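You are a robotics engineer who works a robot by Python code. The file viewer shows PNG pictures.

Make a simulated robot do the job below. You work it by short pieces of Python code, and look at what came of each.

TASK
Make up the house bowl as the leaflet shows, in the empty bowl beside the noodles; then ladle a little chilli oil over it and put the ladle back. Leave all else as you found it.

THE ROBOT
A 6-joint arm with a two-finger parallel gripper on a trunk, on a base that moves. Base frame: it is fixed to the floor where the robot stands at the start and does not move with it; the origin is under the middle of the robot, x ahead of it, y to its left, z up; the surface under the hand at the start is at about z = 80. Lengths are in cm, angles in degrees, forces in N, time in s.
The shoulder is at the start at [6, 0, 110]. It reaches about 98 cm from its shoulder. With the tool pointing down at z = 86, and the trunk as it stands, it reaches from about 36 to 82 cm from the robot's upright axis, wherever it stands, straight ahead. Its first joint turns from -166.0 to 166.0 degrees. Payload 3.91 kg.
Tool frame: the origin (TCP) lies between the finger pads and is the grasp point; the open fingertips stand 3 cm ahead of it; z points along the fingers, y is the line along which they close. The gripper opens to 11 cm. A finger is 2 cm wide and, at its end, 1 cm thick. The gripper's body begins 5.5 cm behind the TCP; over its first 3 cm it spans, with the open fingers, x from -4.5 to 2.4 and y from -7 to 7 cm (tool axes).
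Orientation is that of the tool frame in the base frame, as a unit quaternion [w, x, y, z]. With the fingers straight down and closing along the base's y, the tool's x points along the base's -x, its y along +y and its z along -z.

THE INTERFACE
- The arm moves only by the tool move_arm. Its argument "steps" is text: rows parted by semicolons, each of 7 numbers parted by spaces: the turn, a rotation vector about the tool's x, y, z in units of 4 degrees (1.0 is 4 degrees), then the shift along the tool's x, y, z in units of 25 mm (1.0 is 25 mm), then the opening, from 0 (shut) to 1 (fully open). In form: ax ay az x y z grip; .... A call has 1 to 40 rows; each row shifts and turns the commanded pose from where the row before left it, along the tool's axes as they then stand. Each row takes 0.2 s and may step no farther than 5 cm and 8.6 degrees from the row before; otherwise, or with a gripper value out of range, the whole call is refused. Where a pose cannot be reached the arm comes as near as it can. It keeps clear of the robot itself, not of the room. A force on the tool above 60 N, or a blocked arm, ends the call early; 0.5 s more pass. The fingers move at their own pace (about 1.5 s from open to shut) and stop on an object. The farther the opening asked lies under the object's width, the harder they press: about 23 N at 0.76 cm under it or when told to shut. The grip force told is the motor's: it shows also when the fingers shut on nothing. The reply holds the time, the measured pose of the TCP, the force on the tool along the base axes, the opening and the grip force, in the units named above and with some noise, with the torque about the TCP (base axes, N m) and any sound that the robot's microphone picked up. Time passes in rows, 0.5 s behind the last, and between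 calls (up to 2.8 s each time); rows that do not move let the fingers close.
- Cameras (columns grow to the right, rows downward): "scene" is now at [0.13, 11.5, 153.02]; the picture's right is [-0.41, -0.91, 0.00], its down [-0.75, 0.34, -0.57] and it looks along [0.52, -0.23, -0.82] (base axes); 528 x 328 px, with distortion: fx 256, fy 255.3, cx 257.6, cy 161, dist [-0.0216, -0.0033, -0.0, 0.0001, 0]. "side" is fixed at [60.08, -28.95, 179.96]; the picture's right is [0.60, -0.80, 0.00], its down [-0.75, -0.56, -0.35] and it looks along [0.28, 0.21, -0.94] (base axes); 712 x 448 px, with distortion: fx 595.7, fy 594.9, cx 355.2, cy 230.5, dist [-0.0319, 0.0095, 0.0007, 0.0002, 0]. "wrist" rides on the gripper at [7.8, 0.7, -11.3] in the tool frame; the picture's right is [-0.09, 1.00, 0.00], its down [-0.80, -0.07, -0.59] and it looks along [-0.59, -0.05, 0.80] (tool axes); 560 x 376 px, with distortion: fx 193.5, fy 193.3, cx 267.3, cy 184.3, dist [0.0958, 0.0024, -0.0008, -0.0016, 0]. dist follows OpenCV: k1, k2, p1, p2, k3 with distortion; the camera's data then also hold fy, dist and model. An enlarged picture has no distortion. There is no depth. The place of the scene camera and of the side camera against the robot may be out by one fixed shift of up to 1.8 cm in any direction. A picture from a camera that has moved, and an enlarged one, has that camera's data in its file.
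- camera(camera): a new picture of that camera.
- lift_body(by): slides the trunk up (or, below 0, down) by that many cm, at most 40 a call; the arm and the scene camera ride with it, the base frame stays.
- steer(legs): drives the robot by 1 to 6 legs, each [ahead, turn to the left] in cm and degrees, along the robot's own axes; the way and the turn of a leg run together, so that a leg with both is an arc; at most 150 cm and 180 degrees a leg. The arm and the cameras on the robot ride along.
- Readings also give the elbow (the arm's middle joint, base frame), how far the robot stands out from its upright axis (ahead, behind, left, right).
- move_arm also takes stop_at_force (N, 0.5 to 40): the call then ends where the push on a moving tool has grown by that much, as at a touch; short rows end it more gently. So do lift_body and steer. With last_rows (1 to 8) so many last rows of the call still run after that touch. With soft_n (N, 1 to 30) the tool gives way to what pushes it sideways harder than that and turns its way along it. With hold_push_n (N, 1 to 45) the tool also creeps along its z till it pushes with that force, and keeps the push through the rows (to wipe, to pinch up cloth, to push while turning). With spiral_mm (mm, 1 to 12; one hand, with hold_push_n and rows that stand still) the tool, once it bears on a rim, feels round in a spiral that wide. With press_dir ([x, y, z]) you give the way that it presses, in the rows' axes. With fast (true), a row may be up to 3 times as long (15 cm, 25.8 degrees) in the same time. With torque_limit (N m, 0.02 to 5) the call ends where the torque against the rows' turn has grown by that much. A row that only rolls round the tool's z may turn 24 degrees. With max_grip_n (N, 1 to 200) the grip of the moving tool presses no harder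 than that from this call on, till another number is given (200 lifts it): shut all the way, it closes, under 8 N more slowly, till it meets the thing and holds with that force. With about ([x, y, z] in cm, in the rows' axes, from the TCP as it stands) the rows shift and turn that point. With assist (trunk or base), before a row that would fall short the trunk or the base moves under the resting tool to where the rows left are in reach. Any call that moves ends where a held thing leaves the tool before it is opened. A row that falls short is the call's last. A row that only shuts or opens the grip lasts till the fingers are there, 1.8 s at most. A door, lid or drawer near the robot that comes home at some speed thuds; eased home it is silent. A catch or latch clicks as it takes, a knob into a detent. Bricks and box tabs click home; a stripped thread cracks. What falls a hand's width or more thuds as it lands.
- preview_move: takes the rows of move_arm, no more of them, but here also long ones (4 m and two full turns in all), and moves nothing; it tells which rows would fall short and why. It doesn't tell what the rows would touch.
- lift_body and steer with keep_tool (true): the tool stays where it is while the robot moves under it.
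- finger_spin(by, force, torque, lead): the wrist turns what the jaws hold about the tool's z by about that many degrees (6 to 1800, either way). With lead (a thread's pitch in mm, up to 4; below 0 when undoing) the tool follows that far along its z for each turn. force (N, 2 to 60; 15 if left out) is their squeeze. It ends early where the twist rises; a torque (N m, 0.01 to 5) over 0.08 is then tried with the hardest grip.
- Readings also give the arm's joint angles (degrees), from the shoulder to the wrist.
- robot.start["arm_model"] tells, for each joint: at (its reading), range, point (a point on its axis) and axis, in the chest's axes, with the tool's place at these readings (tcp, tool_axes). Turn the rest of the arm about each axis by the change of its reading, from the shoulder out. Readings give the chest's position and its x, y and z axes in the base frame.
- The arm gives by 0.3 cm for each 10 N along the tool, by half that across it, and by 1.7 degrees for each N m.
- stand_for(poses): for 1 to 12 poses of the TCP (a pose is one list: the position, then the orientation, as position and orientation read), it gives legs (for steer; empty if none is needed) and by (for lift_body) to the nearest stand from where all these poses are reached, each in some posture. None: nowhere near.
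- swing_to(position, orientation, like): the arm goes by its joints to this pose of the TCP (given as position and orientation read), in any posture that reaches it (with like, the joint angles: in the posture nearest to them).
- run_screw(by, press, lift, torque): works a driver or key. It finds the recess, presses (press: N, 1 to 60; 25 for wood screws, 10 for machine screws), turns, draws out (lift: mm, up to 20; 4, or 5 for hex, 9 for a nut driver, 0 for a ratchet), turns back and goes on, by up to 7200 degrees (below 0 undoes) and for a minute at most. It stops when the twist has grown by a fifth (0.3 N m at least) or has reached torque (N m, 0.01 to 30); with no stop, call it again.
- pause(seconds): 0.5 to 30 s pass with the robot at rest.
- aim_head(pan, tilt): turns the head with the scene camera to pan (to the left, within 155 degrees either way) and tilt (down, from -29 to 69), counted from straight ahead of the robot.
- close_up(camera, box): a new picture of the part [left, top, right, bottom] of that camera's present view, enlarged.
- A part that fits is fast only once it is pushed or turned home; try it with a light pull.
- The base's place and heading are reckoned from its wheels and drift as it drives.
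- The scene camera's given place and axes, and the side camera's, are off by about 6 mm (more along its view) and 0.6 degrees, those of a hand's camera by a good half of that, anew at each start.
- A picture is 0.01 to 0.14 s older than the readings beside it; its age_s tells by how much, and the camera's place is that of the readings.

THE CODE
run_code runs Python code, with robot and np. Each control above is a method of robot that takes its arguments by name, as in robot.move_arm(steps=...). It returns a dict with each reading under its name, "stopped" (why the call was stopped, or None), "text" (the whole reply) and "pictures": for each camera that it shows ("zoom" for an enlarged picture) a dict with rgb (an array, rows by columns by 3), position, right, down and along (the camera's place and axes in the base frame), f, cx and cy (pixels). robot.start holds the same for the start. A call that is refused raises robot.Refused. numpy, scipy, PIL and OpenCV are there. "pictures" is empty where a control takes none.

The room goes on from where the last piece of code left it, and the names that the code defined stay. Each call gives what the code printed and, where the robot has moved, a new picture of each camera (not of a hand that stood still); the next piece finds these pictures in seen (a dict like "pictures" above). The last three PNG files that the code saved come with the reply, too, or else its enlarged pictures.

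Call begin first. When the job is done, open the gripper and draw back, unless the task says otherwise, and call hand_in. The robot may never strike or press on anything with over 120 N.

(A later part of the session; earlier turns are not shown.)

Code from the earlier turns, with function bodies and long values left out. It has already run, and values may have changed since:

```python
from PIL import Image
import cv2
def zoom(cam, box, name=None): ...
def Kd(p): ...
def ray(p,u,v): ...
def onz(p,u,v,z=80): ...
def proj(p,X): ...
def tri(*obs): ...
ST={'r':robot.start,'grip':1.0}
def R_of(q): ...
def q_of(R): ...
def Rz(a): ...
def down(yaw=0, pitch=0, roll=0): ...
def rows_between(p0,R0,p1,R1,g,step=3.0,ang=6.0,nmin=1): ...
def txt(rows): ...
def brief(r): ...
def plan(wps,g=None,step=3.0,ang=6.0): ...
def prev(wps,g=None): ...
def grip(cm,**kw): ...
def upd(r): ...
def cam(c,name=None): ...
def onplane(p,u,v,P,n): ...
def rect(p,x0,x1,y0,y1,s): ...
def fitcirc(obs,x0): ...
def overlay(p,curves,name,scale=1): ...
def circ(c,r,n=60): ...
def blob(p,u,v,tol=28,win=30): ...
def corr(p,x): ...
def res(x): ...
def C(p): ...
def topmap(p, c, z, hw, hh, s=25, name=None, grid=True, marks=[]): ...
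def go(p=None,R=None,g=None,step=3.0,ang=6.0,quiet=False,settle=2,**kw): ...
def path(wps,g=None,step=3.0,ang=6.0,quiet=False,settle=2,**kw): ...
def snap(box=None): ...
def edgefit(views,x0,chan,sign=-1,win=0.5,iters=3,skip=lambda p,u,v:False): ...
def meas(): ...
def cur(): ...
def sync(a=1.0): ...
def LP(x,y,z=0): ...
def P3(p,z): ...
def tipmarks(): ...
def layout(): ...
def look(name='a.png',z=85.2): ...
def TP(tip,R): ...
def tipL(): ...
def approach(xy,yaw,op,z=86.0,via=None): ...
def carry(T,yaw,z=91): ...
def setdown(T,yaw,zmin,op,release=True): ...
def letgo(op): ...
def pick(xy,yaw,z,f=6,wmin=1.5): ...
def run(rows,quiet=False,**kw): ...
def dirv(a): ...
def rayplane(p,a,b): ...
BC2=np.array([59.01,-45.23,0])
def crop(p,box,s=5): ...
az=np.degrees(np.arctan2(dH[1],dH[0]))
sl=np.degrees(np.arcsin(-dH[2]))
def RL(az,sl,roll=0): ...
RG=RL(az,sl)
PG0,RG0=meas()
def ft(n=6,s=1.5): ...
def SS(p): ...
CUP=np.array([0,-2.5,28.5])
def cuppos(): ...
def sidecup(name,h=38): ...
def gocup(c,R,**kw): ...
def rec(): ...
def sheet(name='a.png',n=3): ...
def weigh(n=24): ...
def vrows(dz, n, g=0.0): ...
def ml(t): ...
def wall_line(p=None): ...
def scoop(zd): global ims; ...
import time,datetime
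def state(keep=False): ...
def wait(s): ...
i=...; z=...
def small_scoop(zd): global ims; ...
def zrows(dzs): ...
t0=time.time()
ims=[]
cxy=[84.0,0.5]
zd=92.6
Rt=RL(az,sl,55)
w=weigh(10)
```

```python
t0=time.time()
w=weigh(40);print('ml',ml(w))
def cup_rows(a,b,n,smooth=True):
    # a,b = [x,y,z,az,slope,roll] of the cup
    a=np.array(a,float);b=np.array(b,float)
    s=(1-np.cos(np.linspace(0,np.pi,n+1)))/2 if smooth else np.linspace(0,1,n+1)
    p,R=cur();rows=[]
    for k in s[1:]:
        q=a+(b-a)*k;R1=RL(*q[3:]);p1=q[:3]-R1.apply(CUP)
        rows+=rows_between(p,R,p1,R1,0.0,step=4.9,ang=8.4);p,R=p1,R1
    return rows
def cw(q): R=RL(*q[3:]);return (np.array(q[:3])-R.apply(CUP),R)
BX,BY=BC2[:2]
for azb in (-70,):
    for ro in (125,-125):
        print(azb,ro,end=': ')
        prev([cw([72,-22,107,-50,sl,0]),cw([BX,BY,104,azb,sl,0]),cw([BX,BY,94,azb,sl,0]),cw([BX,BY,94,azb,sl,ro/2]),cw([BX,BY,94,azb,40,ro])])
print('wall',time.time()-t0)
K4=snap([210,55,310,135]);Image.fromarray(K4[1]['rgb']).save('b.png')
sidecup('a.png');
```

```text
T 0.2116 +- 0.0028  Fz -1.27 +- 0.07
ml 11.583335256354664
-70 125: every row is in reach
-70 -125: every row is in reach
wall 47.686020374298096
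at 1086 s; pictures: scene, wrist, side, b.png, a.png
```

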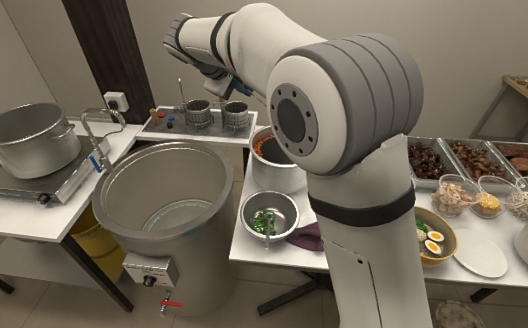

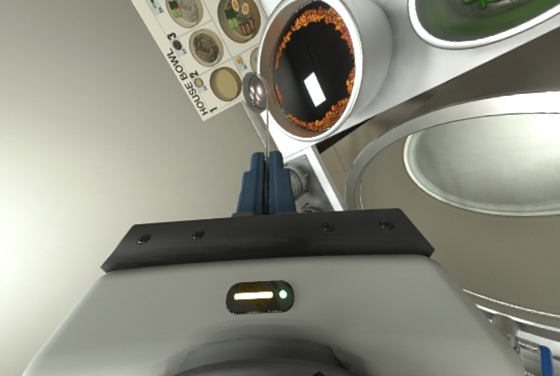

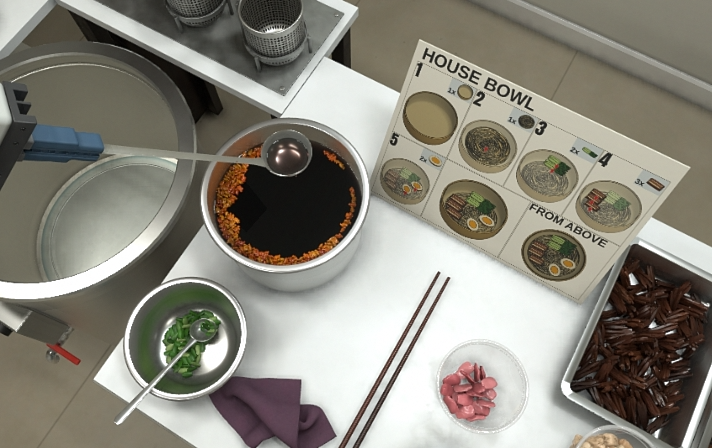

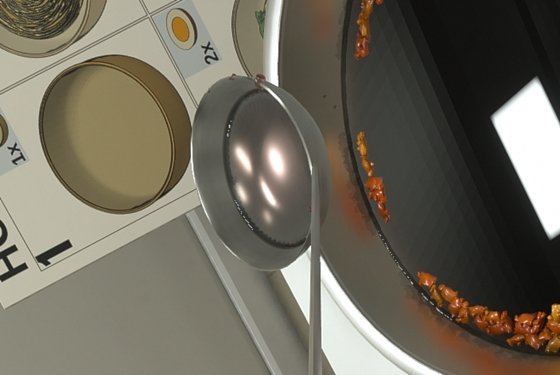

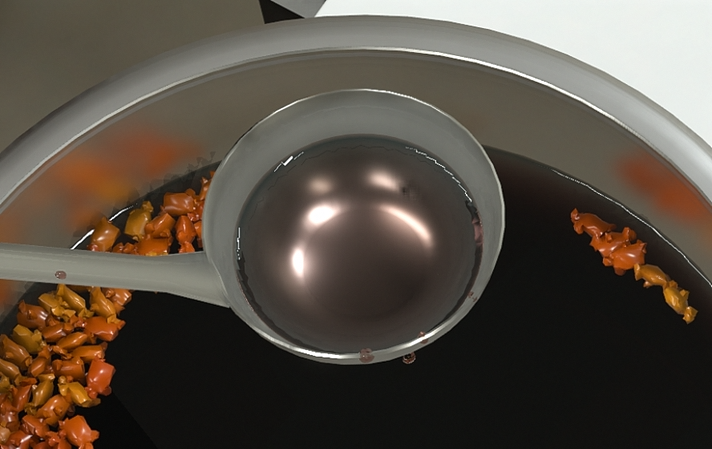

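```python
t0=time.time()
q0=[84.0,0.5,107.1,az,sl,0];q1=[BX,BY,102,-70,sl,0]
r=run(cup_rows(q0,q1,39))
print(cuppos(),'wall',time.time()-t0)
K4=snap([190,30,330,160]);Image.fromarray(K4[1]['rgb']).save('b.png')
sc=cam('scene');u,v=proj(sc,cuppos());print(u,v)
zoom('scene',[370,160,490,280],'a.png');
```

```text
t 1094.2 pos [ 51.54 -24.67 120.55] q [0.065, -0.158, 0.912, -0.374] F [-0.4  0.6 -1.1] T [0.2 0.1 0. ] open 0.27 gf 22.9 J [-15.1, -1.3, 0.0, 120.8, -49.3, 67.8, 20.0] 
[ 58.88 -45.19 102.01] wall 29.304787635803223
445.77375245708333 203.64957844359537
at 1095 s; pictures: scene, wrist, side, b.png, a.png
```

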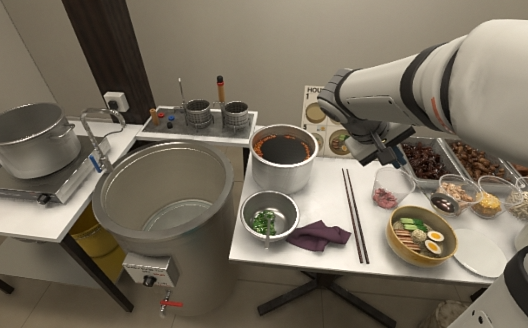

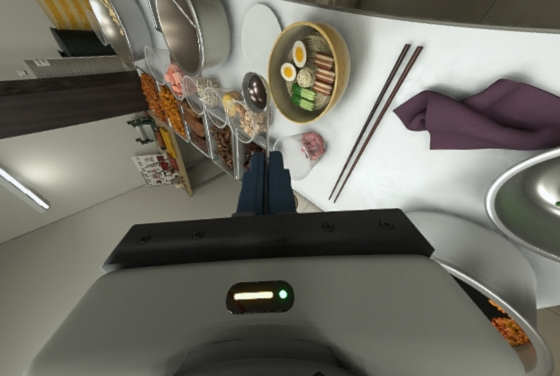

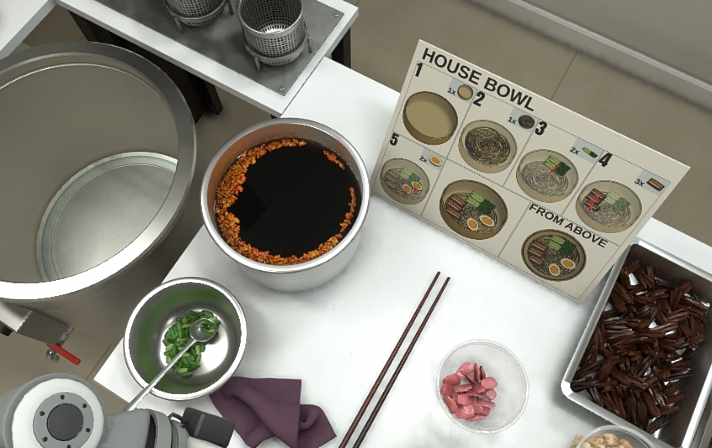

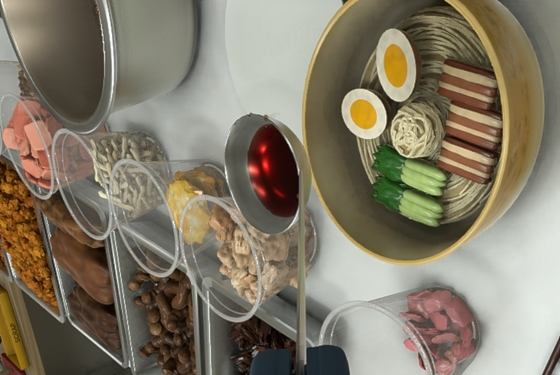

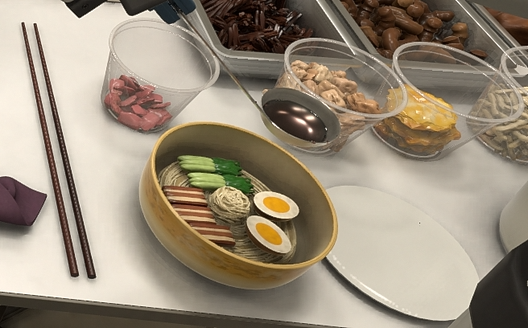

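```python
t0=time.time();ims=[]
def rec2():
    a=zoom('scene',[380,185,470,270]);b=snap([200,40,320,140])[1]
    im=np.ascontiguousarray(np.vstack([cv2.resize(a['rgb'],(474,295)),cv2.resize(b['rgb'],(474,318))]))
    cv2.putText(im,'t=%.1f'%ST['r']['time_s'],(5,20),0,0.6,(0,255,0),2);ims.append(im)
PX,PY=BX+1.3,BY+0.3
q2=[PX,PY,92.6,-70,sl,0]
r=run(cup_rows(q1,q2,12));rec2()
q3=[PX,PY,92.6,-70,sl,50];r=run(cup_rows(q2,q3,14,False));rec2()
q4=[PX-0.3,PY,92.6,-70,sl,85];r=run(cup_rows(q3,q4,10,False));rec2()
q5=[PX-0.8,PY,92.6,-70,38,128];r=run(cup_rows(q4,q5,10,False));rec2()
sheet(n=4); print(cuppos(), 'wall', time.time()-t0)
```

```text
t 1097.7 pos [ 52.81 -24.42 111.22] q [0.065, -0.158, 0.911, -0.375] F [ 0.4  0.  -1.2] T [0.26 0.08 0.01] open 0.27 gf 23.0 J [-14.8, 8.0, 0.0, 126.8, -55.7, 58.3, 33.6] 
t 1101.1 pos [ 54.92 -24.19 111.82] q [0.219, 0.24, 0.893, -0.312] F [ 0.   0.8 -1.1] T [ 0.2   0.06 -0.01] open 0.27 gf 22.9 J [-14.2, 9.7, 0.0, 123.1, -55.1, 58.8, 81.4] 
t 1104.4 pos [ 55.61 -24.84 112.7 ] q [0.302, 0.497, 0.78, -0.231] F [ 0.2  0.5 -1.3] T [0.16 0.02 0.02] open 0.27 gf 22.8 J [-13.1, 9.4, 0.0, 121.9, -54.8, 59.0, 114.4] 
t 1107.7 pos [ 54.12 -23.99 111.37] q [0.421, 0.727, 0.529, -0.121] F [ 0.2 -0.3 -1.1] T [0.2  0.07 0.01] open 0.27 gf 22.6 J [-17.5, 11.1, 0.0, 125.8, -62.2, 63.0, 168.0] 
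[ 59.62 -44.86  92.59] wall 98.0160059928894
at 1108 s; pictures: scene, wrist, side, a.png
```

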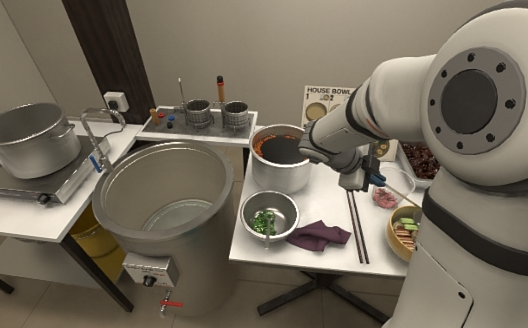

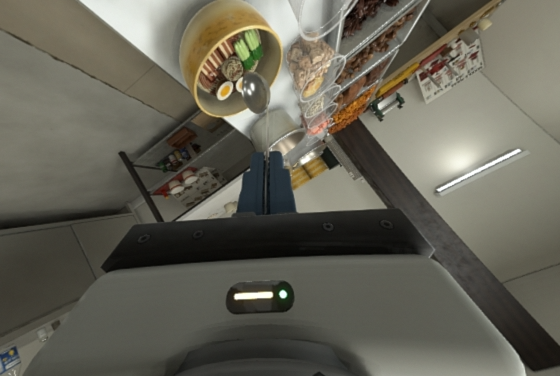

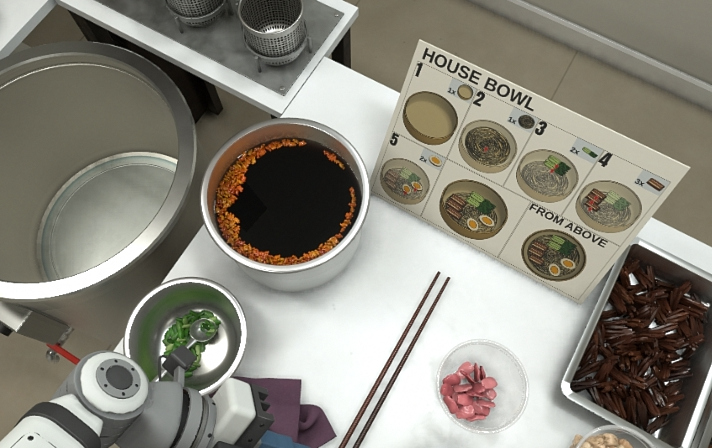

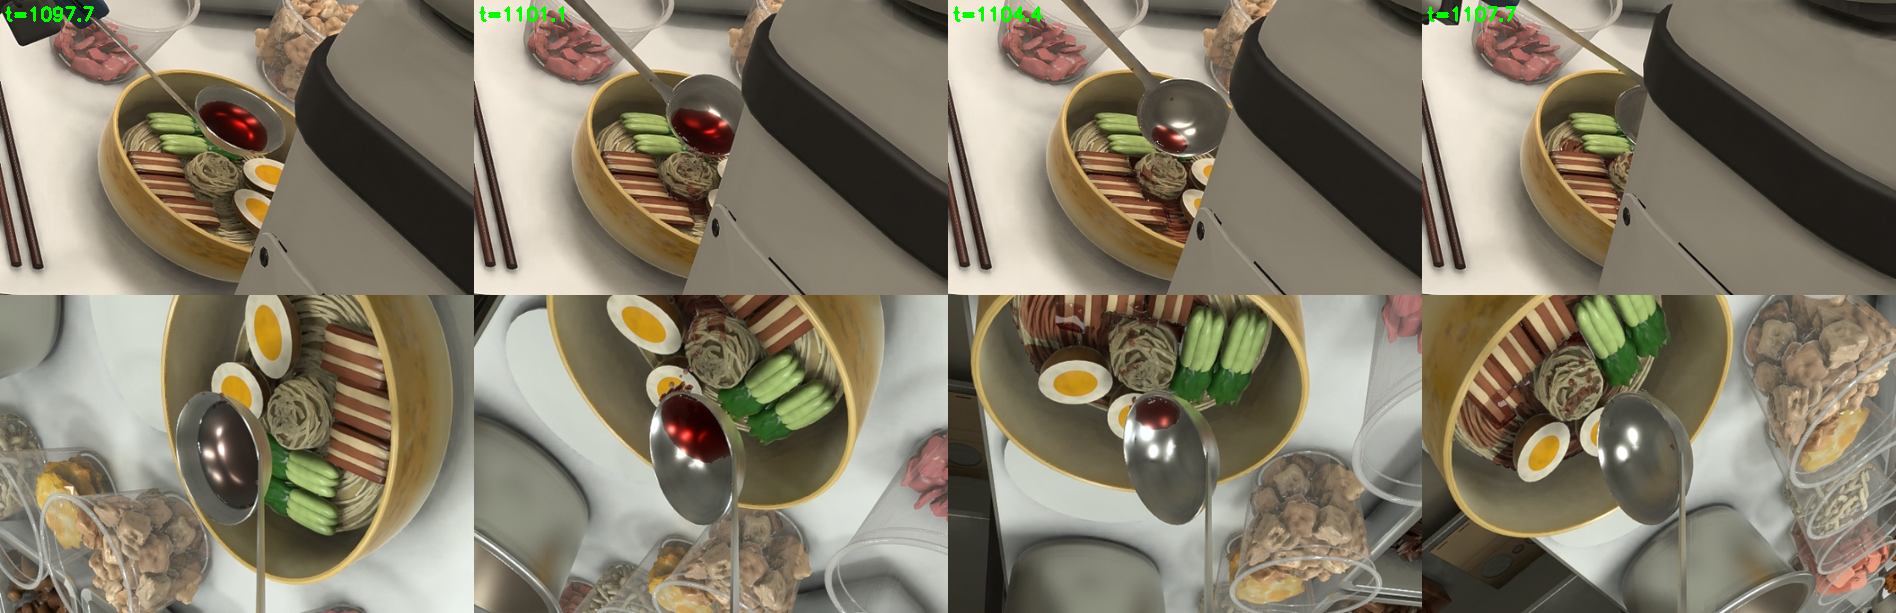

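```python
t0=time.time()
wait(3)
r=run(cup_rows(q5,[PX,PY,94,-70,sl,0],24))
wait(3)
r=run(cup_rows([PX,PY,94,-70,sl,0],[PX,PY,105,-70,sl,0],12))
w=weigh(24);print('ml',ml(w))
a=zoom('scene',[375,195,470,275],'a.png')
K4=snap([255,5,385,130]);Image.fromarray(K4[1]['rgb']).save('b.png')
print('wall', time.time()-t0)
```

```text
t 1119.8 pos [ 53.   -24.19 112.58] q [0.065, -0.16, 0.91, -0.377] F [ 0.5  0.6 -0.7] T [0.19 0.08 0.01] open 0.27 gf 23.0 J [-15.1, 6.8, 0.0, 125.8, -54.8, 59.9, 31.5] 
t 1125.9 pos [ 52.77 -24.25 123.41] q [0.065, -0.16, 0.91, -0.377] F [ 0.1 -0.1 -1.4] T [0.18 0.06 0.01] open 0.27 gf 23.0 J [-15.1, -1.0, 0.0, 115.8, -48.4, 71.0, 16.3] 
T 0.1841 +- 0.0044  Fz -1.20 +- 0.11
ml -2.370720601917388
wall 214.1461033821106
at 1141 s; pictures: scene, wrist, side, a.png, b.png
```

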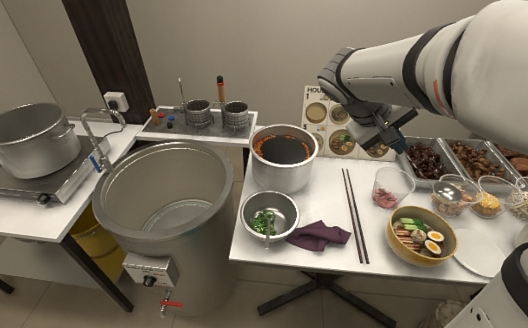

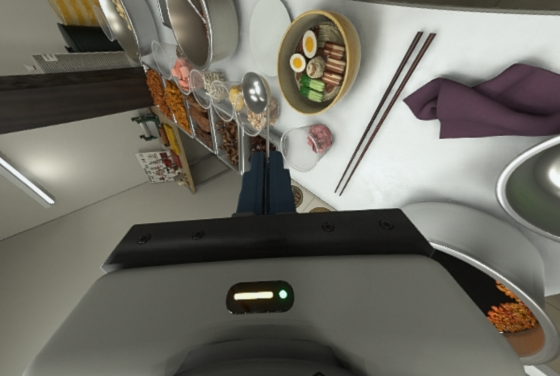

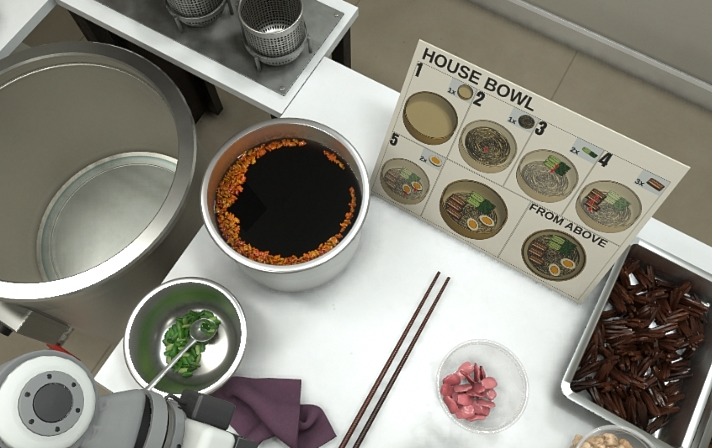

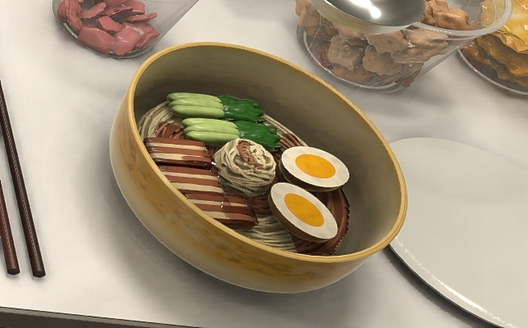

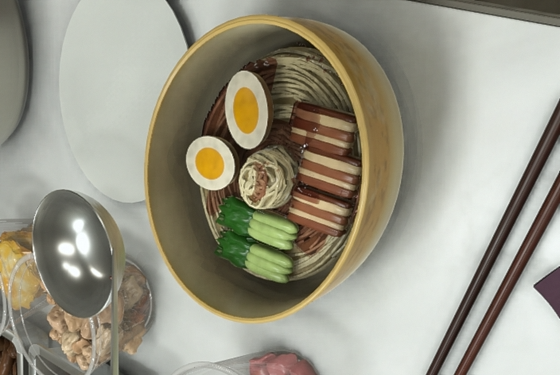

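```python
t0=time.time();ims=[]
r=run(cup_rows([PX,PY,105,-70,sl,0],[84.0,0.5,105,az,sl,0],30))
cxy=[84.0,0.5];zd=92.8;Rt=RL(az,sl,55)
r=gocup(cxy+[96.0],RG,step=0.9,quiet=True,settle=1)
r=gocup(cxy+[95.5],Rt,step=0.4,ang=5,quiet=True,settle=1)
r=gocup(cxy+[zd],Rt,step=0.3,quiet=True,settle=2); print('dip z %.2f'%cuppos()[2],state(True)[0])
r=gocup(cxy+[zd+0.4],RG,step=0.3,ang=5,quiet=True,settle=0); print(state(True)[0])
r=run(zrows([2.5,4.8,4.0,2.0,0.7])); state(True)
wait(1.0); state(True)
w=weigh(44);print('ml',ml(w)); state(True)
sheet(n=3); print('wall', time.time()-t0)
```

```text
t 1146.8 pos [ 65.05  11.28 123.65] q [0.194, -0.467, 0.797, -0.329] F [ 0.1 -0.2 -0.9] T [0.08 0.16 0.  ] open 0.27 gf 22.9 J [-42.3, 25.6, 0.0, 80.0, -47.1, 67.4, -0.1] 
dip z 92.89 RED
RED
t 1159.2 pos [ 64.94  11.01 125.86] q [0.193, -0.47, 0.797, -0.328] F [-0.1  0.1 -1.3] T [0.13 0.18 0.  ] open 0.27 gf 22.9 J [-42.3, 24.9, 0.0, 77.5, -46.0, 69.6, -2.9] 
T 0.2032 +- 0.0038  Fz -1.17 +- 0.08
ml 7.303934883214706
wall 528.7237939834595
at 1185 s; pictures: scene, wrist, side, a.png
```

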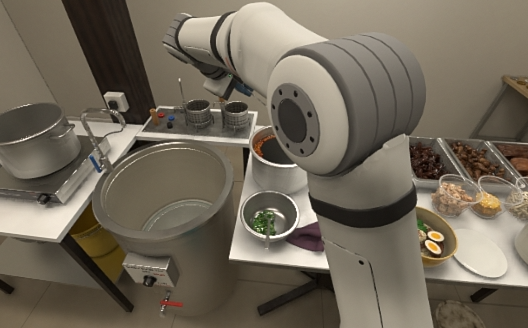

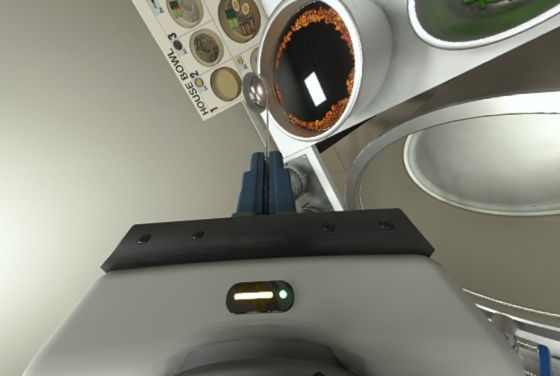

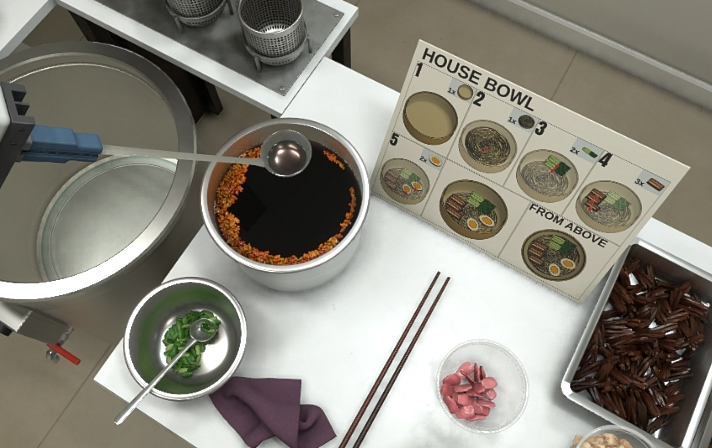

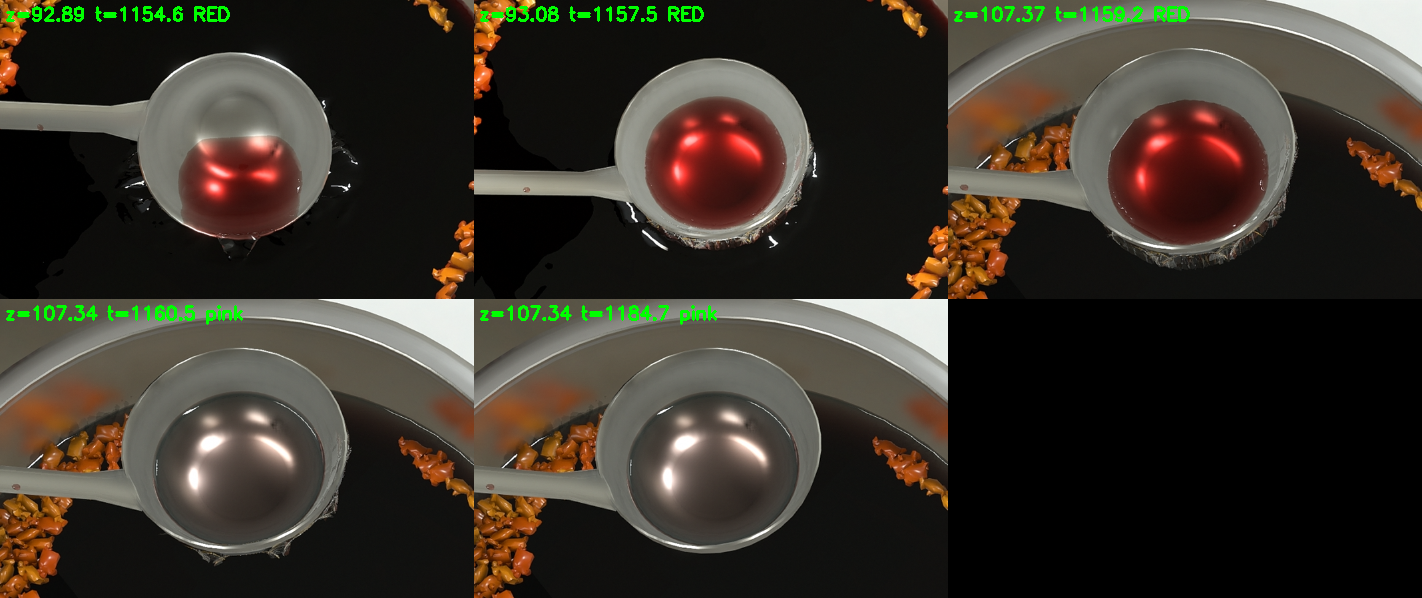

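```python
t0=time.time();ims=[]
r=run(cup_rows([84.0,0.5,107.3,az,sl,0],q1,39))
q2=[PX,PY,92.6,-70,sl,0]
r=run(cup_rows(q1,q2,12));rec2()
if np.linalg.norm(cuppos()-q2[:3])<1.0:
    q3=[PX-0.3,PY,92.6,-70,sl,55];r=run(cup_rows(q2,q3,14,False));rec2()
    q4=[PX-0.8,PY,92.6,-70,sl,85];r=run(cup_rows(q3,q4,10,False));rec2()
    q5=[PX-1.2,PY,92.6,-70,39,124];r=run(cup_rows(q4,q5,10,False));rec2()
    wait(3)
    r=run(cup_rows(q5,[PX,PY,94,-70,sl,0],24))
    wait(3)
    r=run(cup_rows([PX,PY,94,-70,sl,0],[PX,PY,105,-70,sl,0],12))
sheet(n=4)
a=zoom('scene',[375,195,470,275],'c.png')
K4=snap([255,5,385,130]);Image.fromarray(K4[1]['rgb']).save('b.png')
print('wall', time.time()-t0)
```

```text
t 1192.7 pos [ 51.67 -24.56 120.52] q [0.065, -0.16, 0.911, -0.376] F [ 0.7 -0.1 -1.8] T [0.21 0.04 0.01] open 0.27 gf 23.4 J [-15.3, -1.1, 0.0, 120.8, -49.6, 67.9, 20.2] 
t 1195.6 pos [ 52.92 -24.21 111.14] q [0.064, -0.16, 0.91, -0.378] F [ 0.1 -0.3 -1.6] T [ 0.18  0.08 -0.01] open 0.27 gf 23.7 J [-15.1, 8.3, 0.0, 126.8, -55.9, 58.5, 33.7] 
t 1199.6 pos [ 54.87 -24.28 111.99] q [0.233, 0.276, 0.882, -0.303] F [-0.6  0.6 -0.3] T [0.16 0.09 0.  ] open 0.27 gf 22.9 J [-14.3, 9.4, 0.0, 123.4, -55.3, 58.9, 86.2] 
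t 1202.6 pos [ 54.96 -25.02 112.8 ] q [0.302, 0.496, 0.78, -0.233] F [-1.4 -0.2  0.2] T [0.18 0.05 0.  ] open 0.27 gf 22.8 J [-13.2, 8.7, 0.0, 122.7, -54.9, 59.1, 114.3] 
t 1205.6 pos [ 53.87 -24.06 111.73] q [0.409, 0.711, 0.556, -0.133] F [ 1.1  1.3 -0.9] T [0.17 0.05 0.  ] open 0.27 gf 23.3 J [-17.1, 10.3, 0.0, 125.9, -61.2, 62.5, 162.6] 
t 1214.8 pos [ 52.82 -24.09 112.49] q [0.068, -0.161, 0.91, -0.376] F [ 0.2 -0.5 -1.4] T [0.18 0.05 0.  ] open 0.27 gf 23.7 J [-15.2, 6.6, 0.0, 126.0, -54.9, 59.7, 31.7] 
t 1221.3 pos [ 53.06 -24.26 123.43] q [0.068, -0.161, 0.91, -0.376] F [0.1 0.2 0. ] T [0.17 0.06 0.  ] open 0.27 gf 22.9 J [-15.2, -0.9, 0.0, 115.8, -48.4, 70.7, 16.4] 
wall 401.00038838386536
at 1222 s; pictures: scene, wrist, side, a.png, c.png, b.png
```

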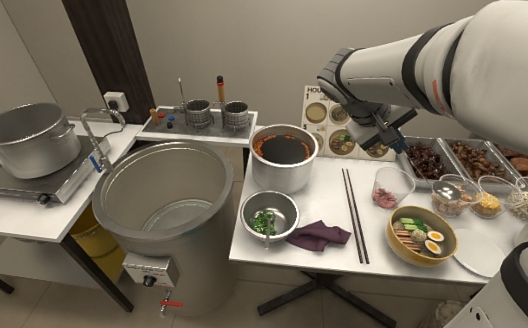

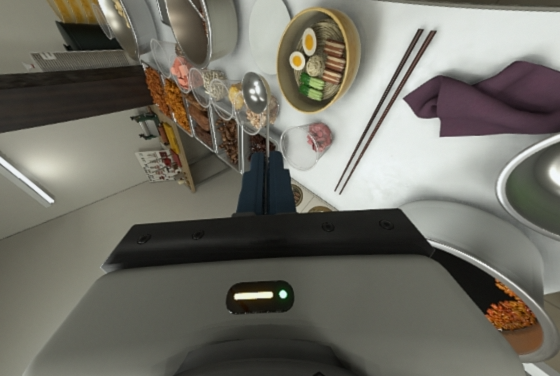

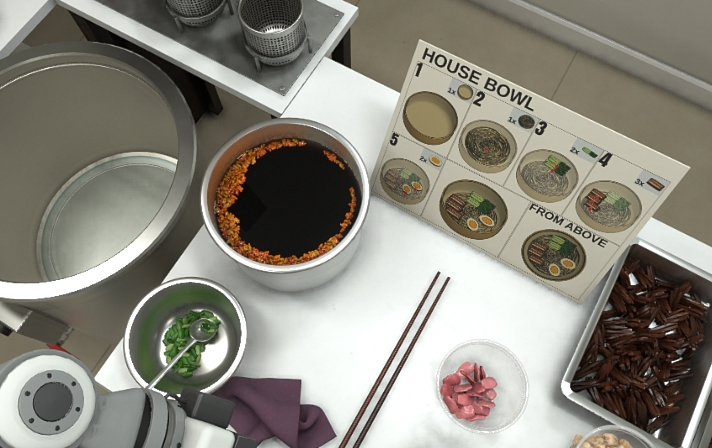

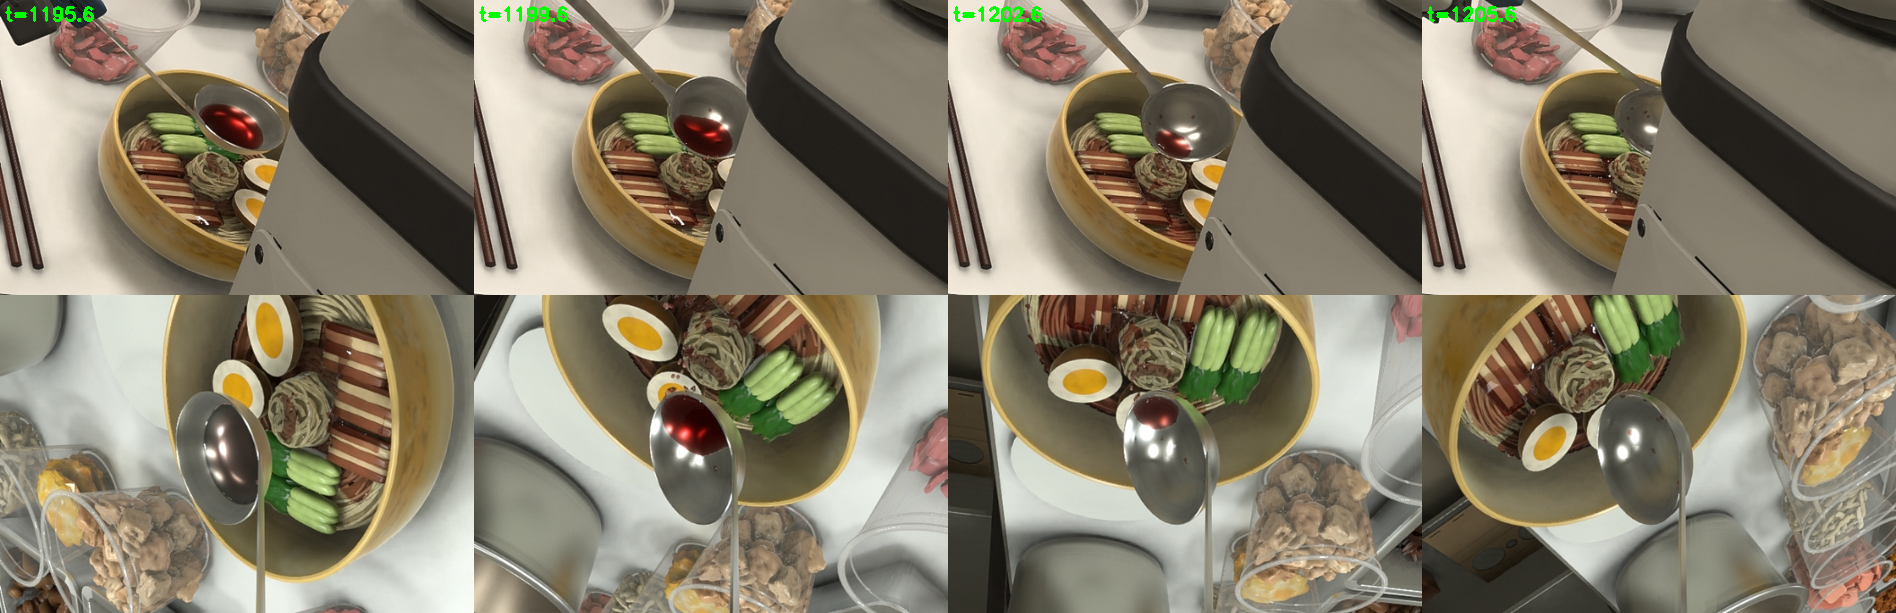

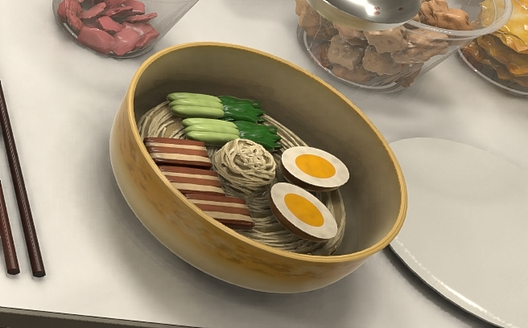

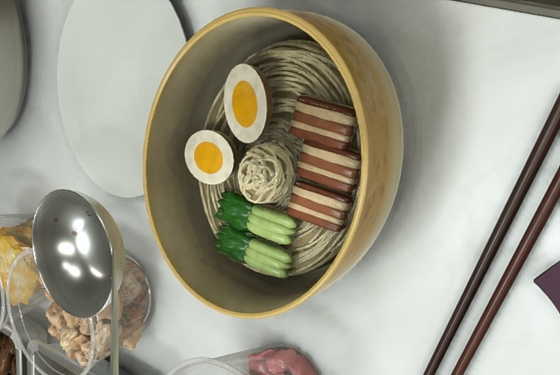

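```python
t0=time.time()
c_end=PG0+RG0.apply(CUP);print(c_end)
r=run(cup_rows([PX,PY,105,-70,sl,0],[85.0,0.0,104,az,sl,0],30))
r=run(cup_rows([85.0,0.0,104,az,sl,0],[85.5,-0.3,95.0,az,sl,45],14))
r=run(cup_rows([85.5,-0.3,95.0,az,sl,45],[86.3,-0.7,88.5,az,sl,35],14,False))
r=run(cup_rows([86.3,-0.7,88.5,az,sl,35],[c_end[0],c_end[1],c_end[2]+1.5,az,sl,0],10,False))
r=go(PG0+[0,0,0.15],RG,step=0.15,stop_at_force=2.0)
print(cuppos(), 'wall', time.time()-t0)
zoom('side',[130,100,390,300],'a.png');
```

```text
[87.07 -1.12 82.78]
t 1228.4 pos [ 65.83  10.59 122.41] q [0.194, -0.47, 0.796, -0.328] F [-1.  -0.1 -0.9] T [ 0.08  0.17 -0.03] open 0.27 gf 23.2 J [-41.3, 26.3, 0.0, 80.7, -47.4, 65.6, -0.1] 
t 1231.7 pos [ 67.68  11.73 113.96] q [0.303, -0.133, 0.916, -0.228] F [ 0.2 -0.6 -1.3] T [0.08 0.14 0.01] open 0.27 gf 22.8 J [-40.8, 32.7, 0.0, 83.8, -51.0, 58.9, 52.3] 
t 1235.3 pos [ 68.12  10.97 107.25] q [0.283, -0.207, 0.901, -0.254] F [ 0.1 -0.3 -0.8] T [0.06 0.08 0.01] open 0.27 gf 23.2 J [-40.2, 36.6, 0.0, 88.2, -55.9, 53.7, 50.7] 
t 1237.9 pos [ 67.98   9.54 102.72] q [0.196, -0.47, 0.795, -0.328] F [-0.6 -0.4 -1.3] T [ 0.07  0.12 -0.02] open 0.27 gf 22.7 J [-39.2, 38.8, 0.0, 92.6, -60.8, 49.5, 22.1] 
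t 1240.0 pos [ 68.07   9.45 101.46] q [0.195, -0.469, 0.796, -0.329] F [ 0.3 -0.5 -1.4] T [0.04 0.05 0.01] open 0.27 gf 22.4 J [-39.0, 39.6, 0.0, 93.0, -61.7, 48.8, 23.5] 
[87.26 -1.12 83.07] wall 532.565345287323
at 1240 s; pictures: scene, wrist, side, a.png
```

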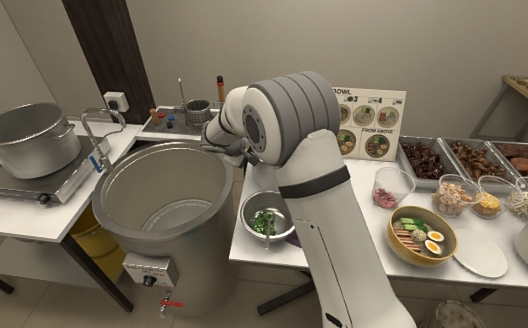

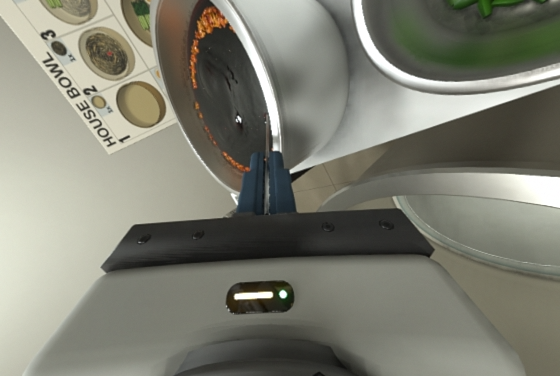

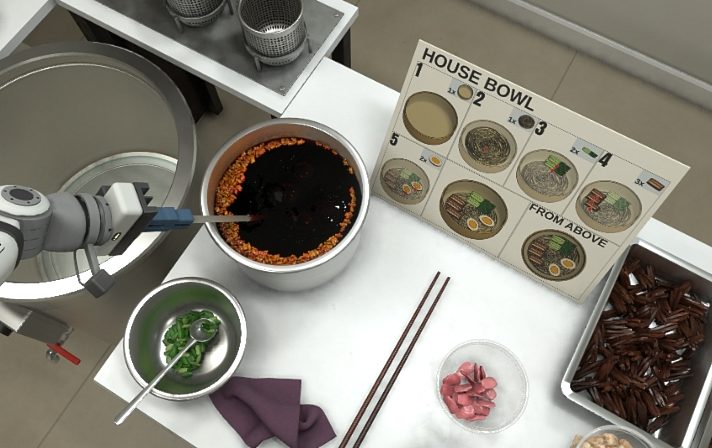

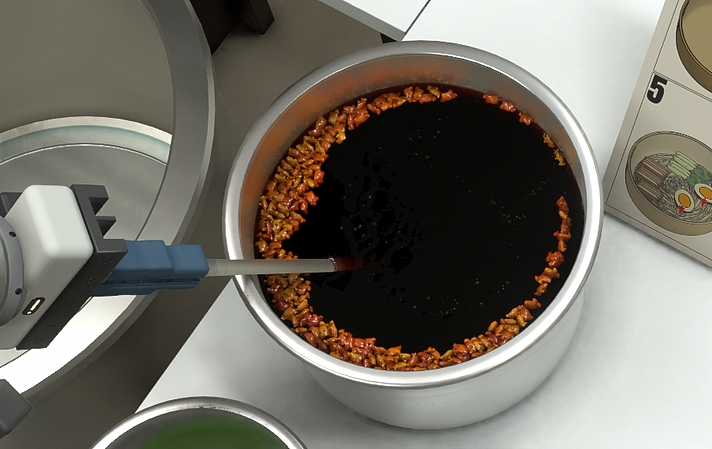

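```python
t0=time.time()
r=grip(1.0)
r=grip(3.2)
wait(0.7)
P=snap([200,70,340,215]);Image.fromarray(P[1]['rgb']).save('b.png')
p,R=cur()
r=go(p-11*R.apply([0,0,1]),R,step=1.0,stop_at_force=4)
A2=zoom('side',[130,100,390,300],'a.png')
print('wall', time.time()-t0)
```

```text
t 1244.2 pos [ 68.12   9.44 101.42] q [0.195, -0.469, 0.796, -0.329] F [0.3 0.2 0. ] T [ 0.   -0.01 -0.03] open 0.93 gf 0.0 J [-39.0, 39.7, 0.0, 92.8, -61.7, 48.8, 23.4] 
t 1245.1 pos [ 68.08   9.46 101.51] q [0.195, -0.469, 0.796, -0.329] F [-0.4 -0.3 -0.7] T [-0.04  0.   -0.01] open 3.16 gf 0.0 J [-39.0, 39.7, 0.0, 92.8, -61.6, 48.8, 23.3] 
t 1251.5 pos [ 61.13  12.96 109.37] q [0.195, -0.469, 0.796, -0.329] F [-0.5 -0.2  1.3] T [0.   0.02 0.03] open 3.16 gf 0.0 J [-46.5, 30.7, 0.0, 95.0, -54.8, 57.3, 19.9] 
wall 763.9436638355255
at 1252 s; pictures: scene, wrist, side, b.png, a.png
```

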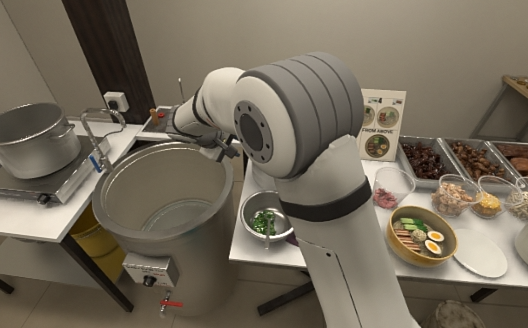

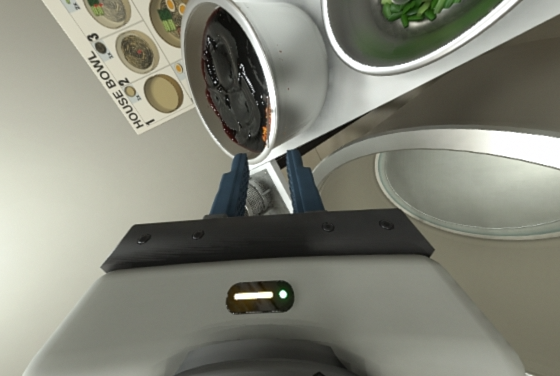

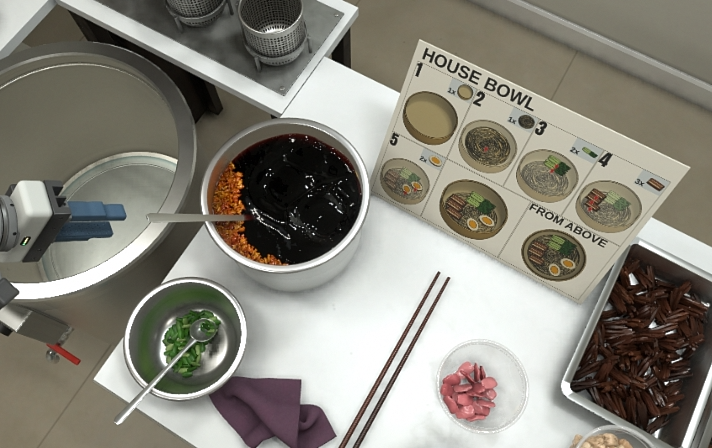

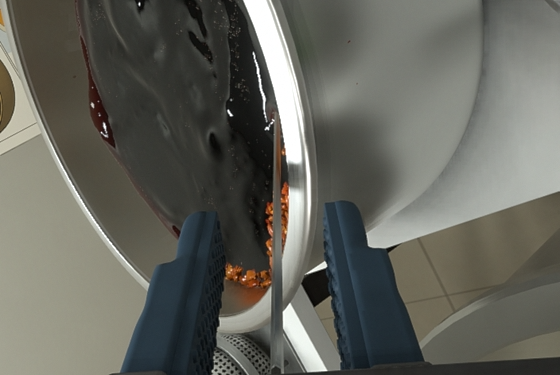

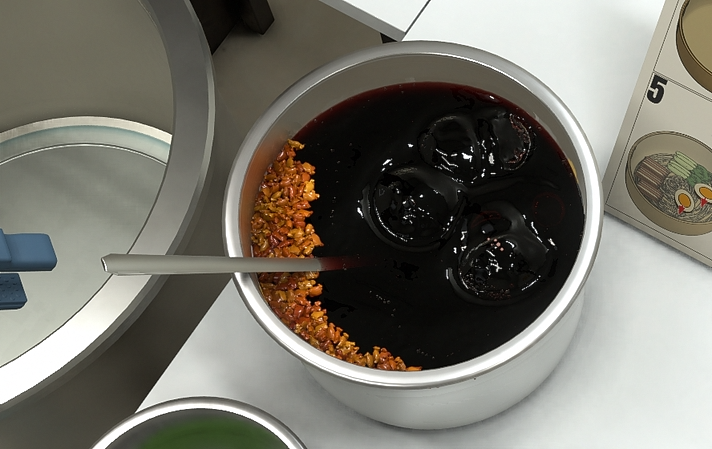

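```python
t0=time.time();ims=[]
def potpic():
    z=zoom('side',[130,100,390,300])
    row=z['rgb'][261:267,240:400].mean((0,2)); k=240+int(np.argmax(row<60))
    im=np.ascontiguousarray(z['rgb'][30:410,200:620]);cv2.putText(im,'t=%.1f u=%d'%(ST['r']['time_s'],k),(5,20),0,0.6,(0,255,0),2);ims.append(im);print(ST['r']['time_s'],k)
potpic()
for i in range(2):
    wait(2); potpic()
sheet(n=3); print('wall', time.time()-t0)
```

```text
1251.5 320
1257.1 317
1259.4 317
wall 500.71600556373596
at 1260 s; pictures: scene, wrist, side, a.png
```

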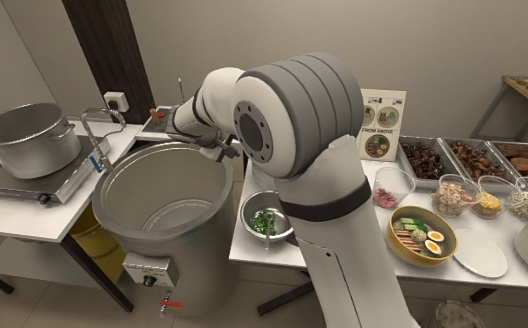

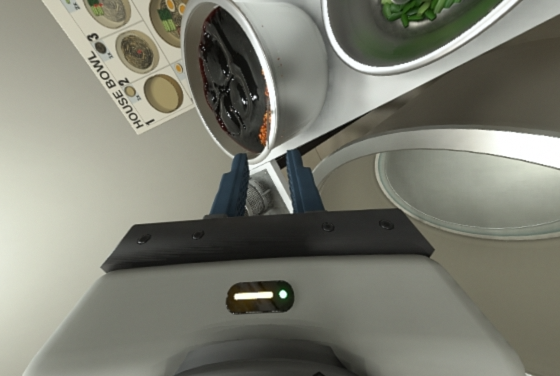

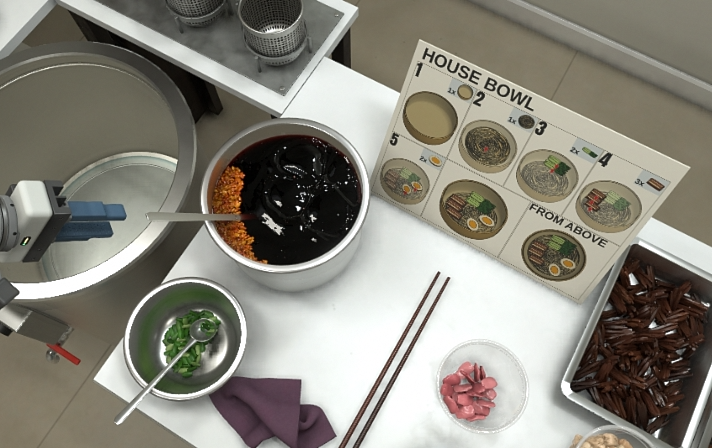

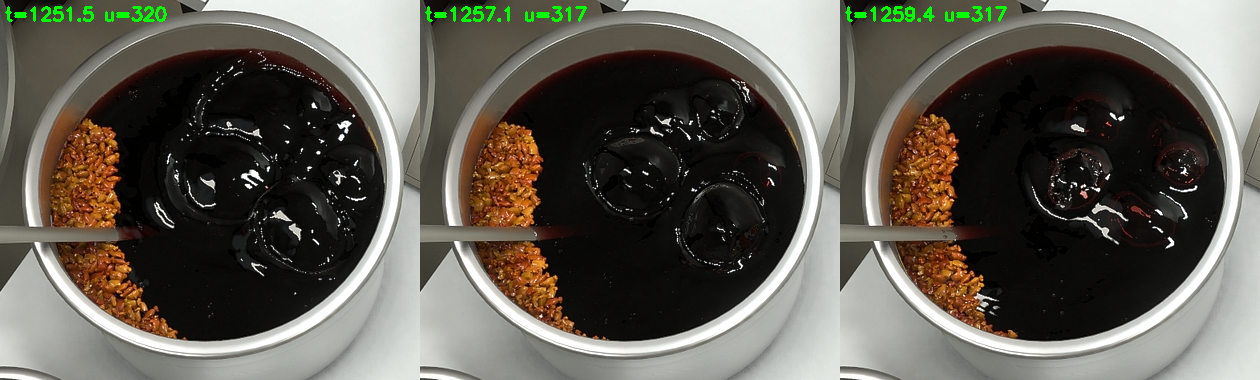

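```python
t0=time.time();ims=[]
r=path([([56,10,118],RL(az,55,0)),([58,-44,108],down(0,0))],g=1.0,step=4.5,ang=8,settle=1)
Fa=snap([190,20,350,180]);Image.fromarray(Fa[1]['rgb'][::-1,::-1]).save('b.png')
Image.fromarray(cv2.resize(Fa[0]['rgb'][::-1,::-1],None,fx=2,fy=2,interpolation=cv2.INTER_CUBIC)).save('c.png')
zoom('side',[90,90,560,448],'a.png');potpic()
print('wall', time.time()-t0)
```

```text
t 1266.5 pos [ 58.07 -44.34 107.99] q [0.0, -0.001, 1.0, 0.002] F [ 0.1 -0.2  1. ] T [0.02 0.   0.01] open 10.95 gf 0.1 J [27.7, 22.5, 0.0, 100.8, 0.2, 56.9, -25.9] 
1266.5 310
wall 577.7155275344849
at 1269 s; pictures: scene, wrist, side, b.png, c.png, a.png
```

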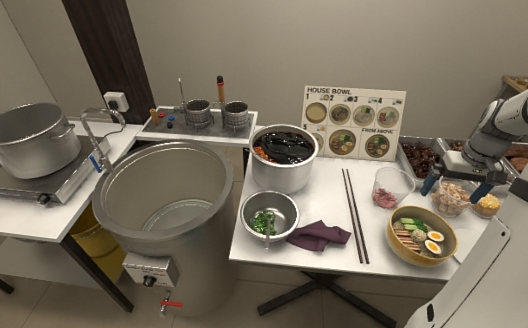

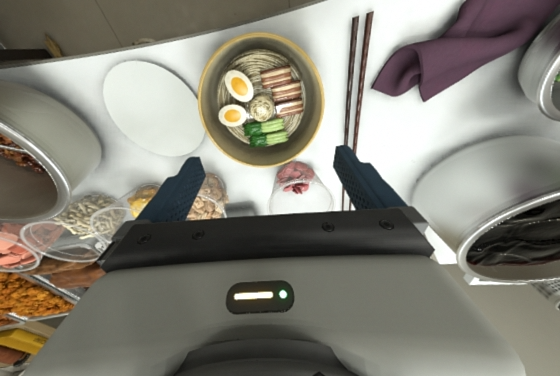

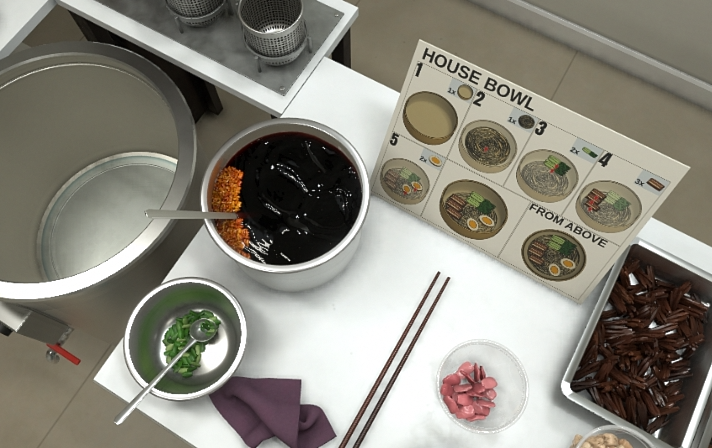

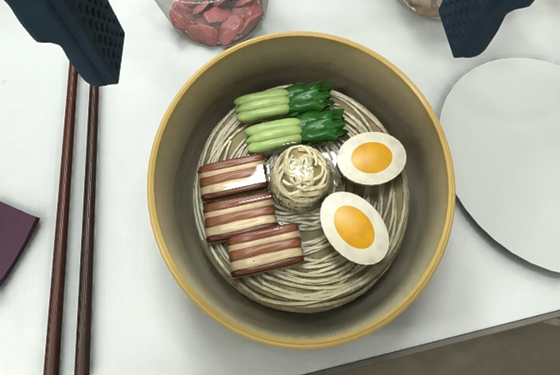

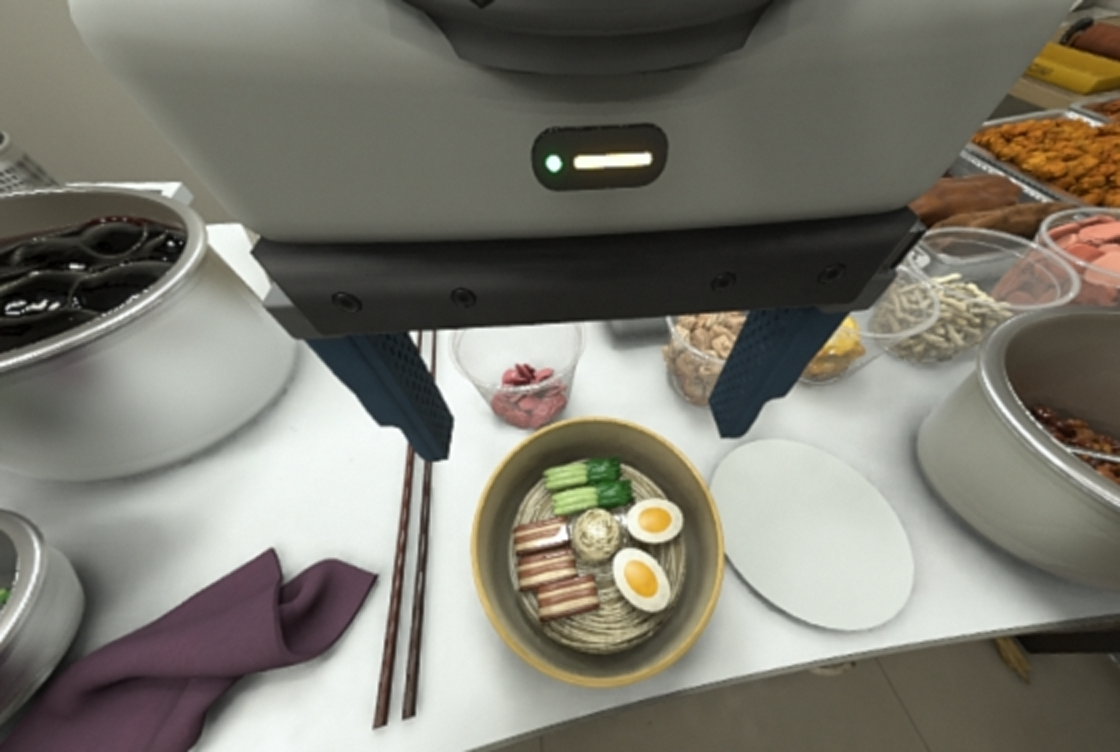

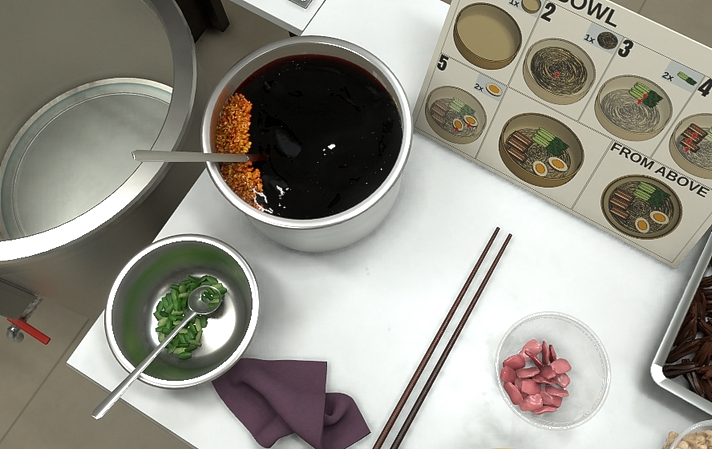

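Request:
hand_in()

```text
Handed in.
```

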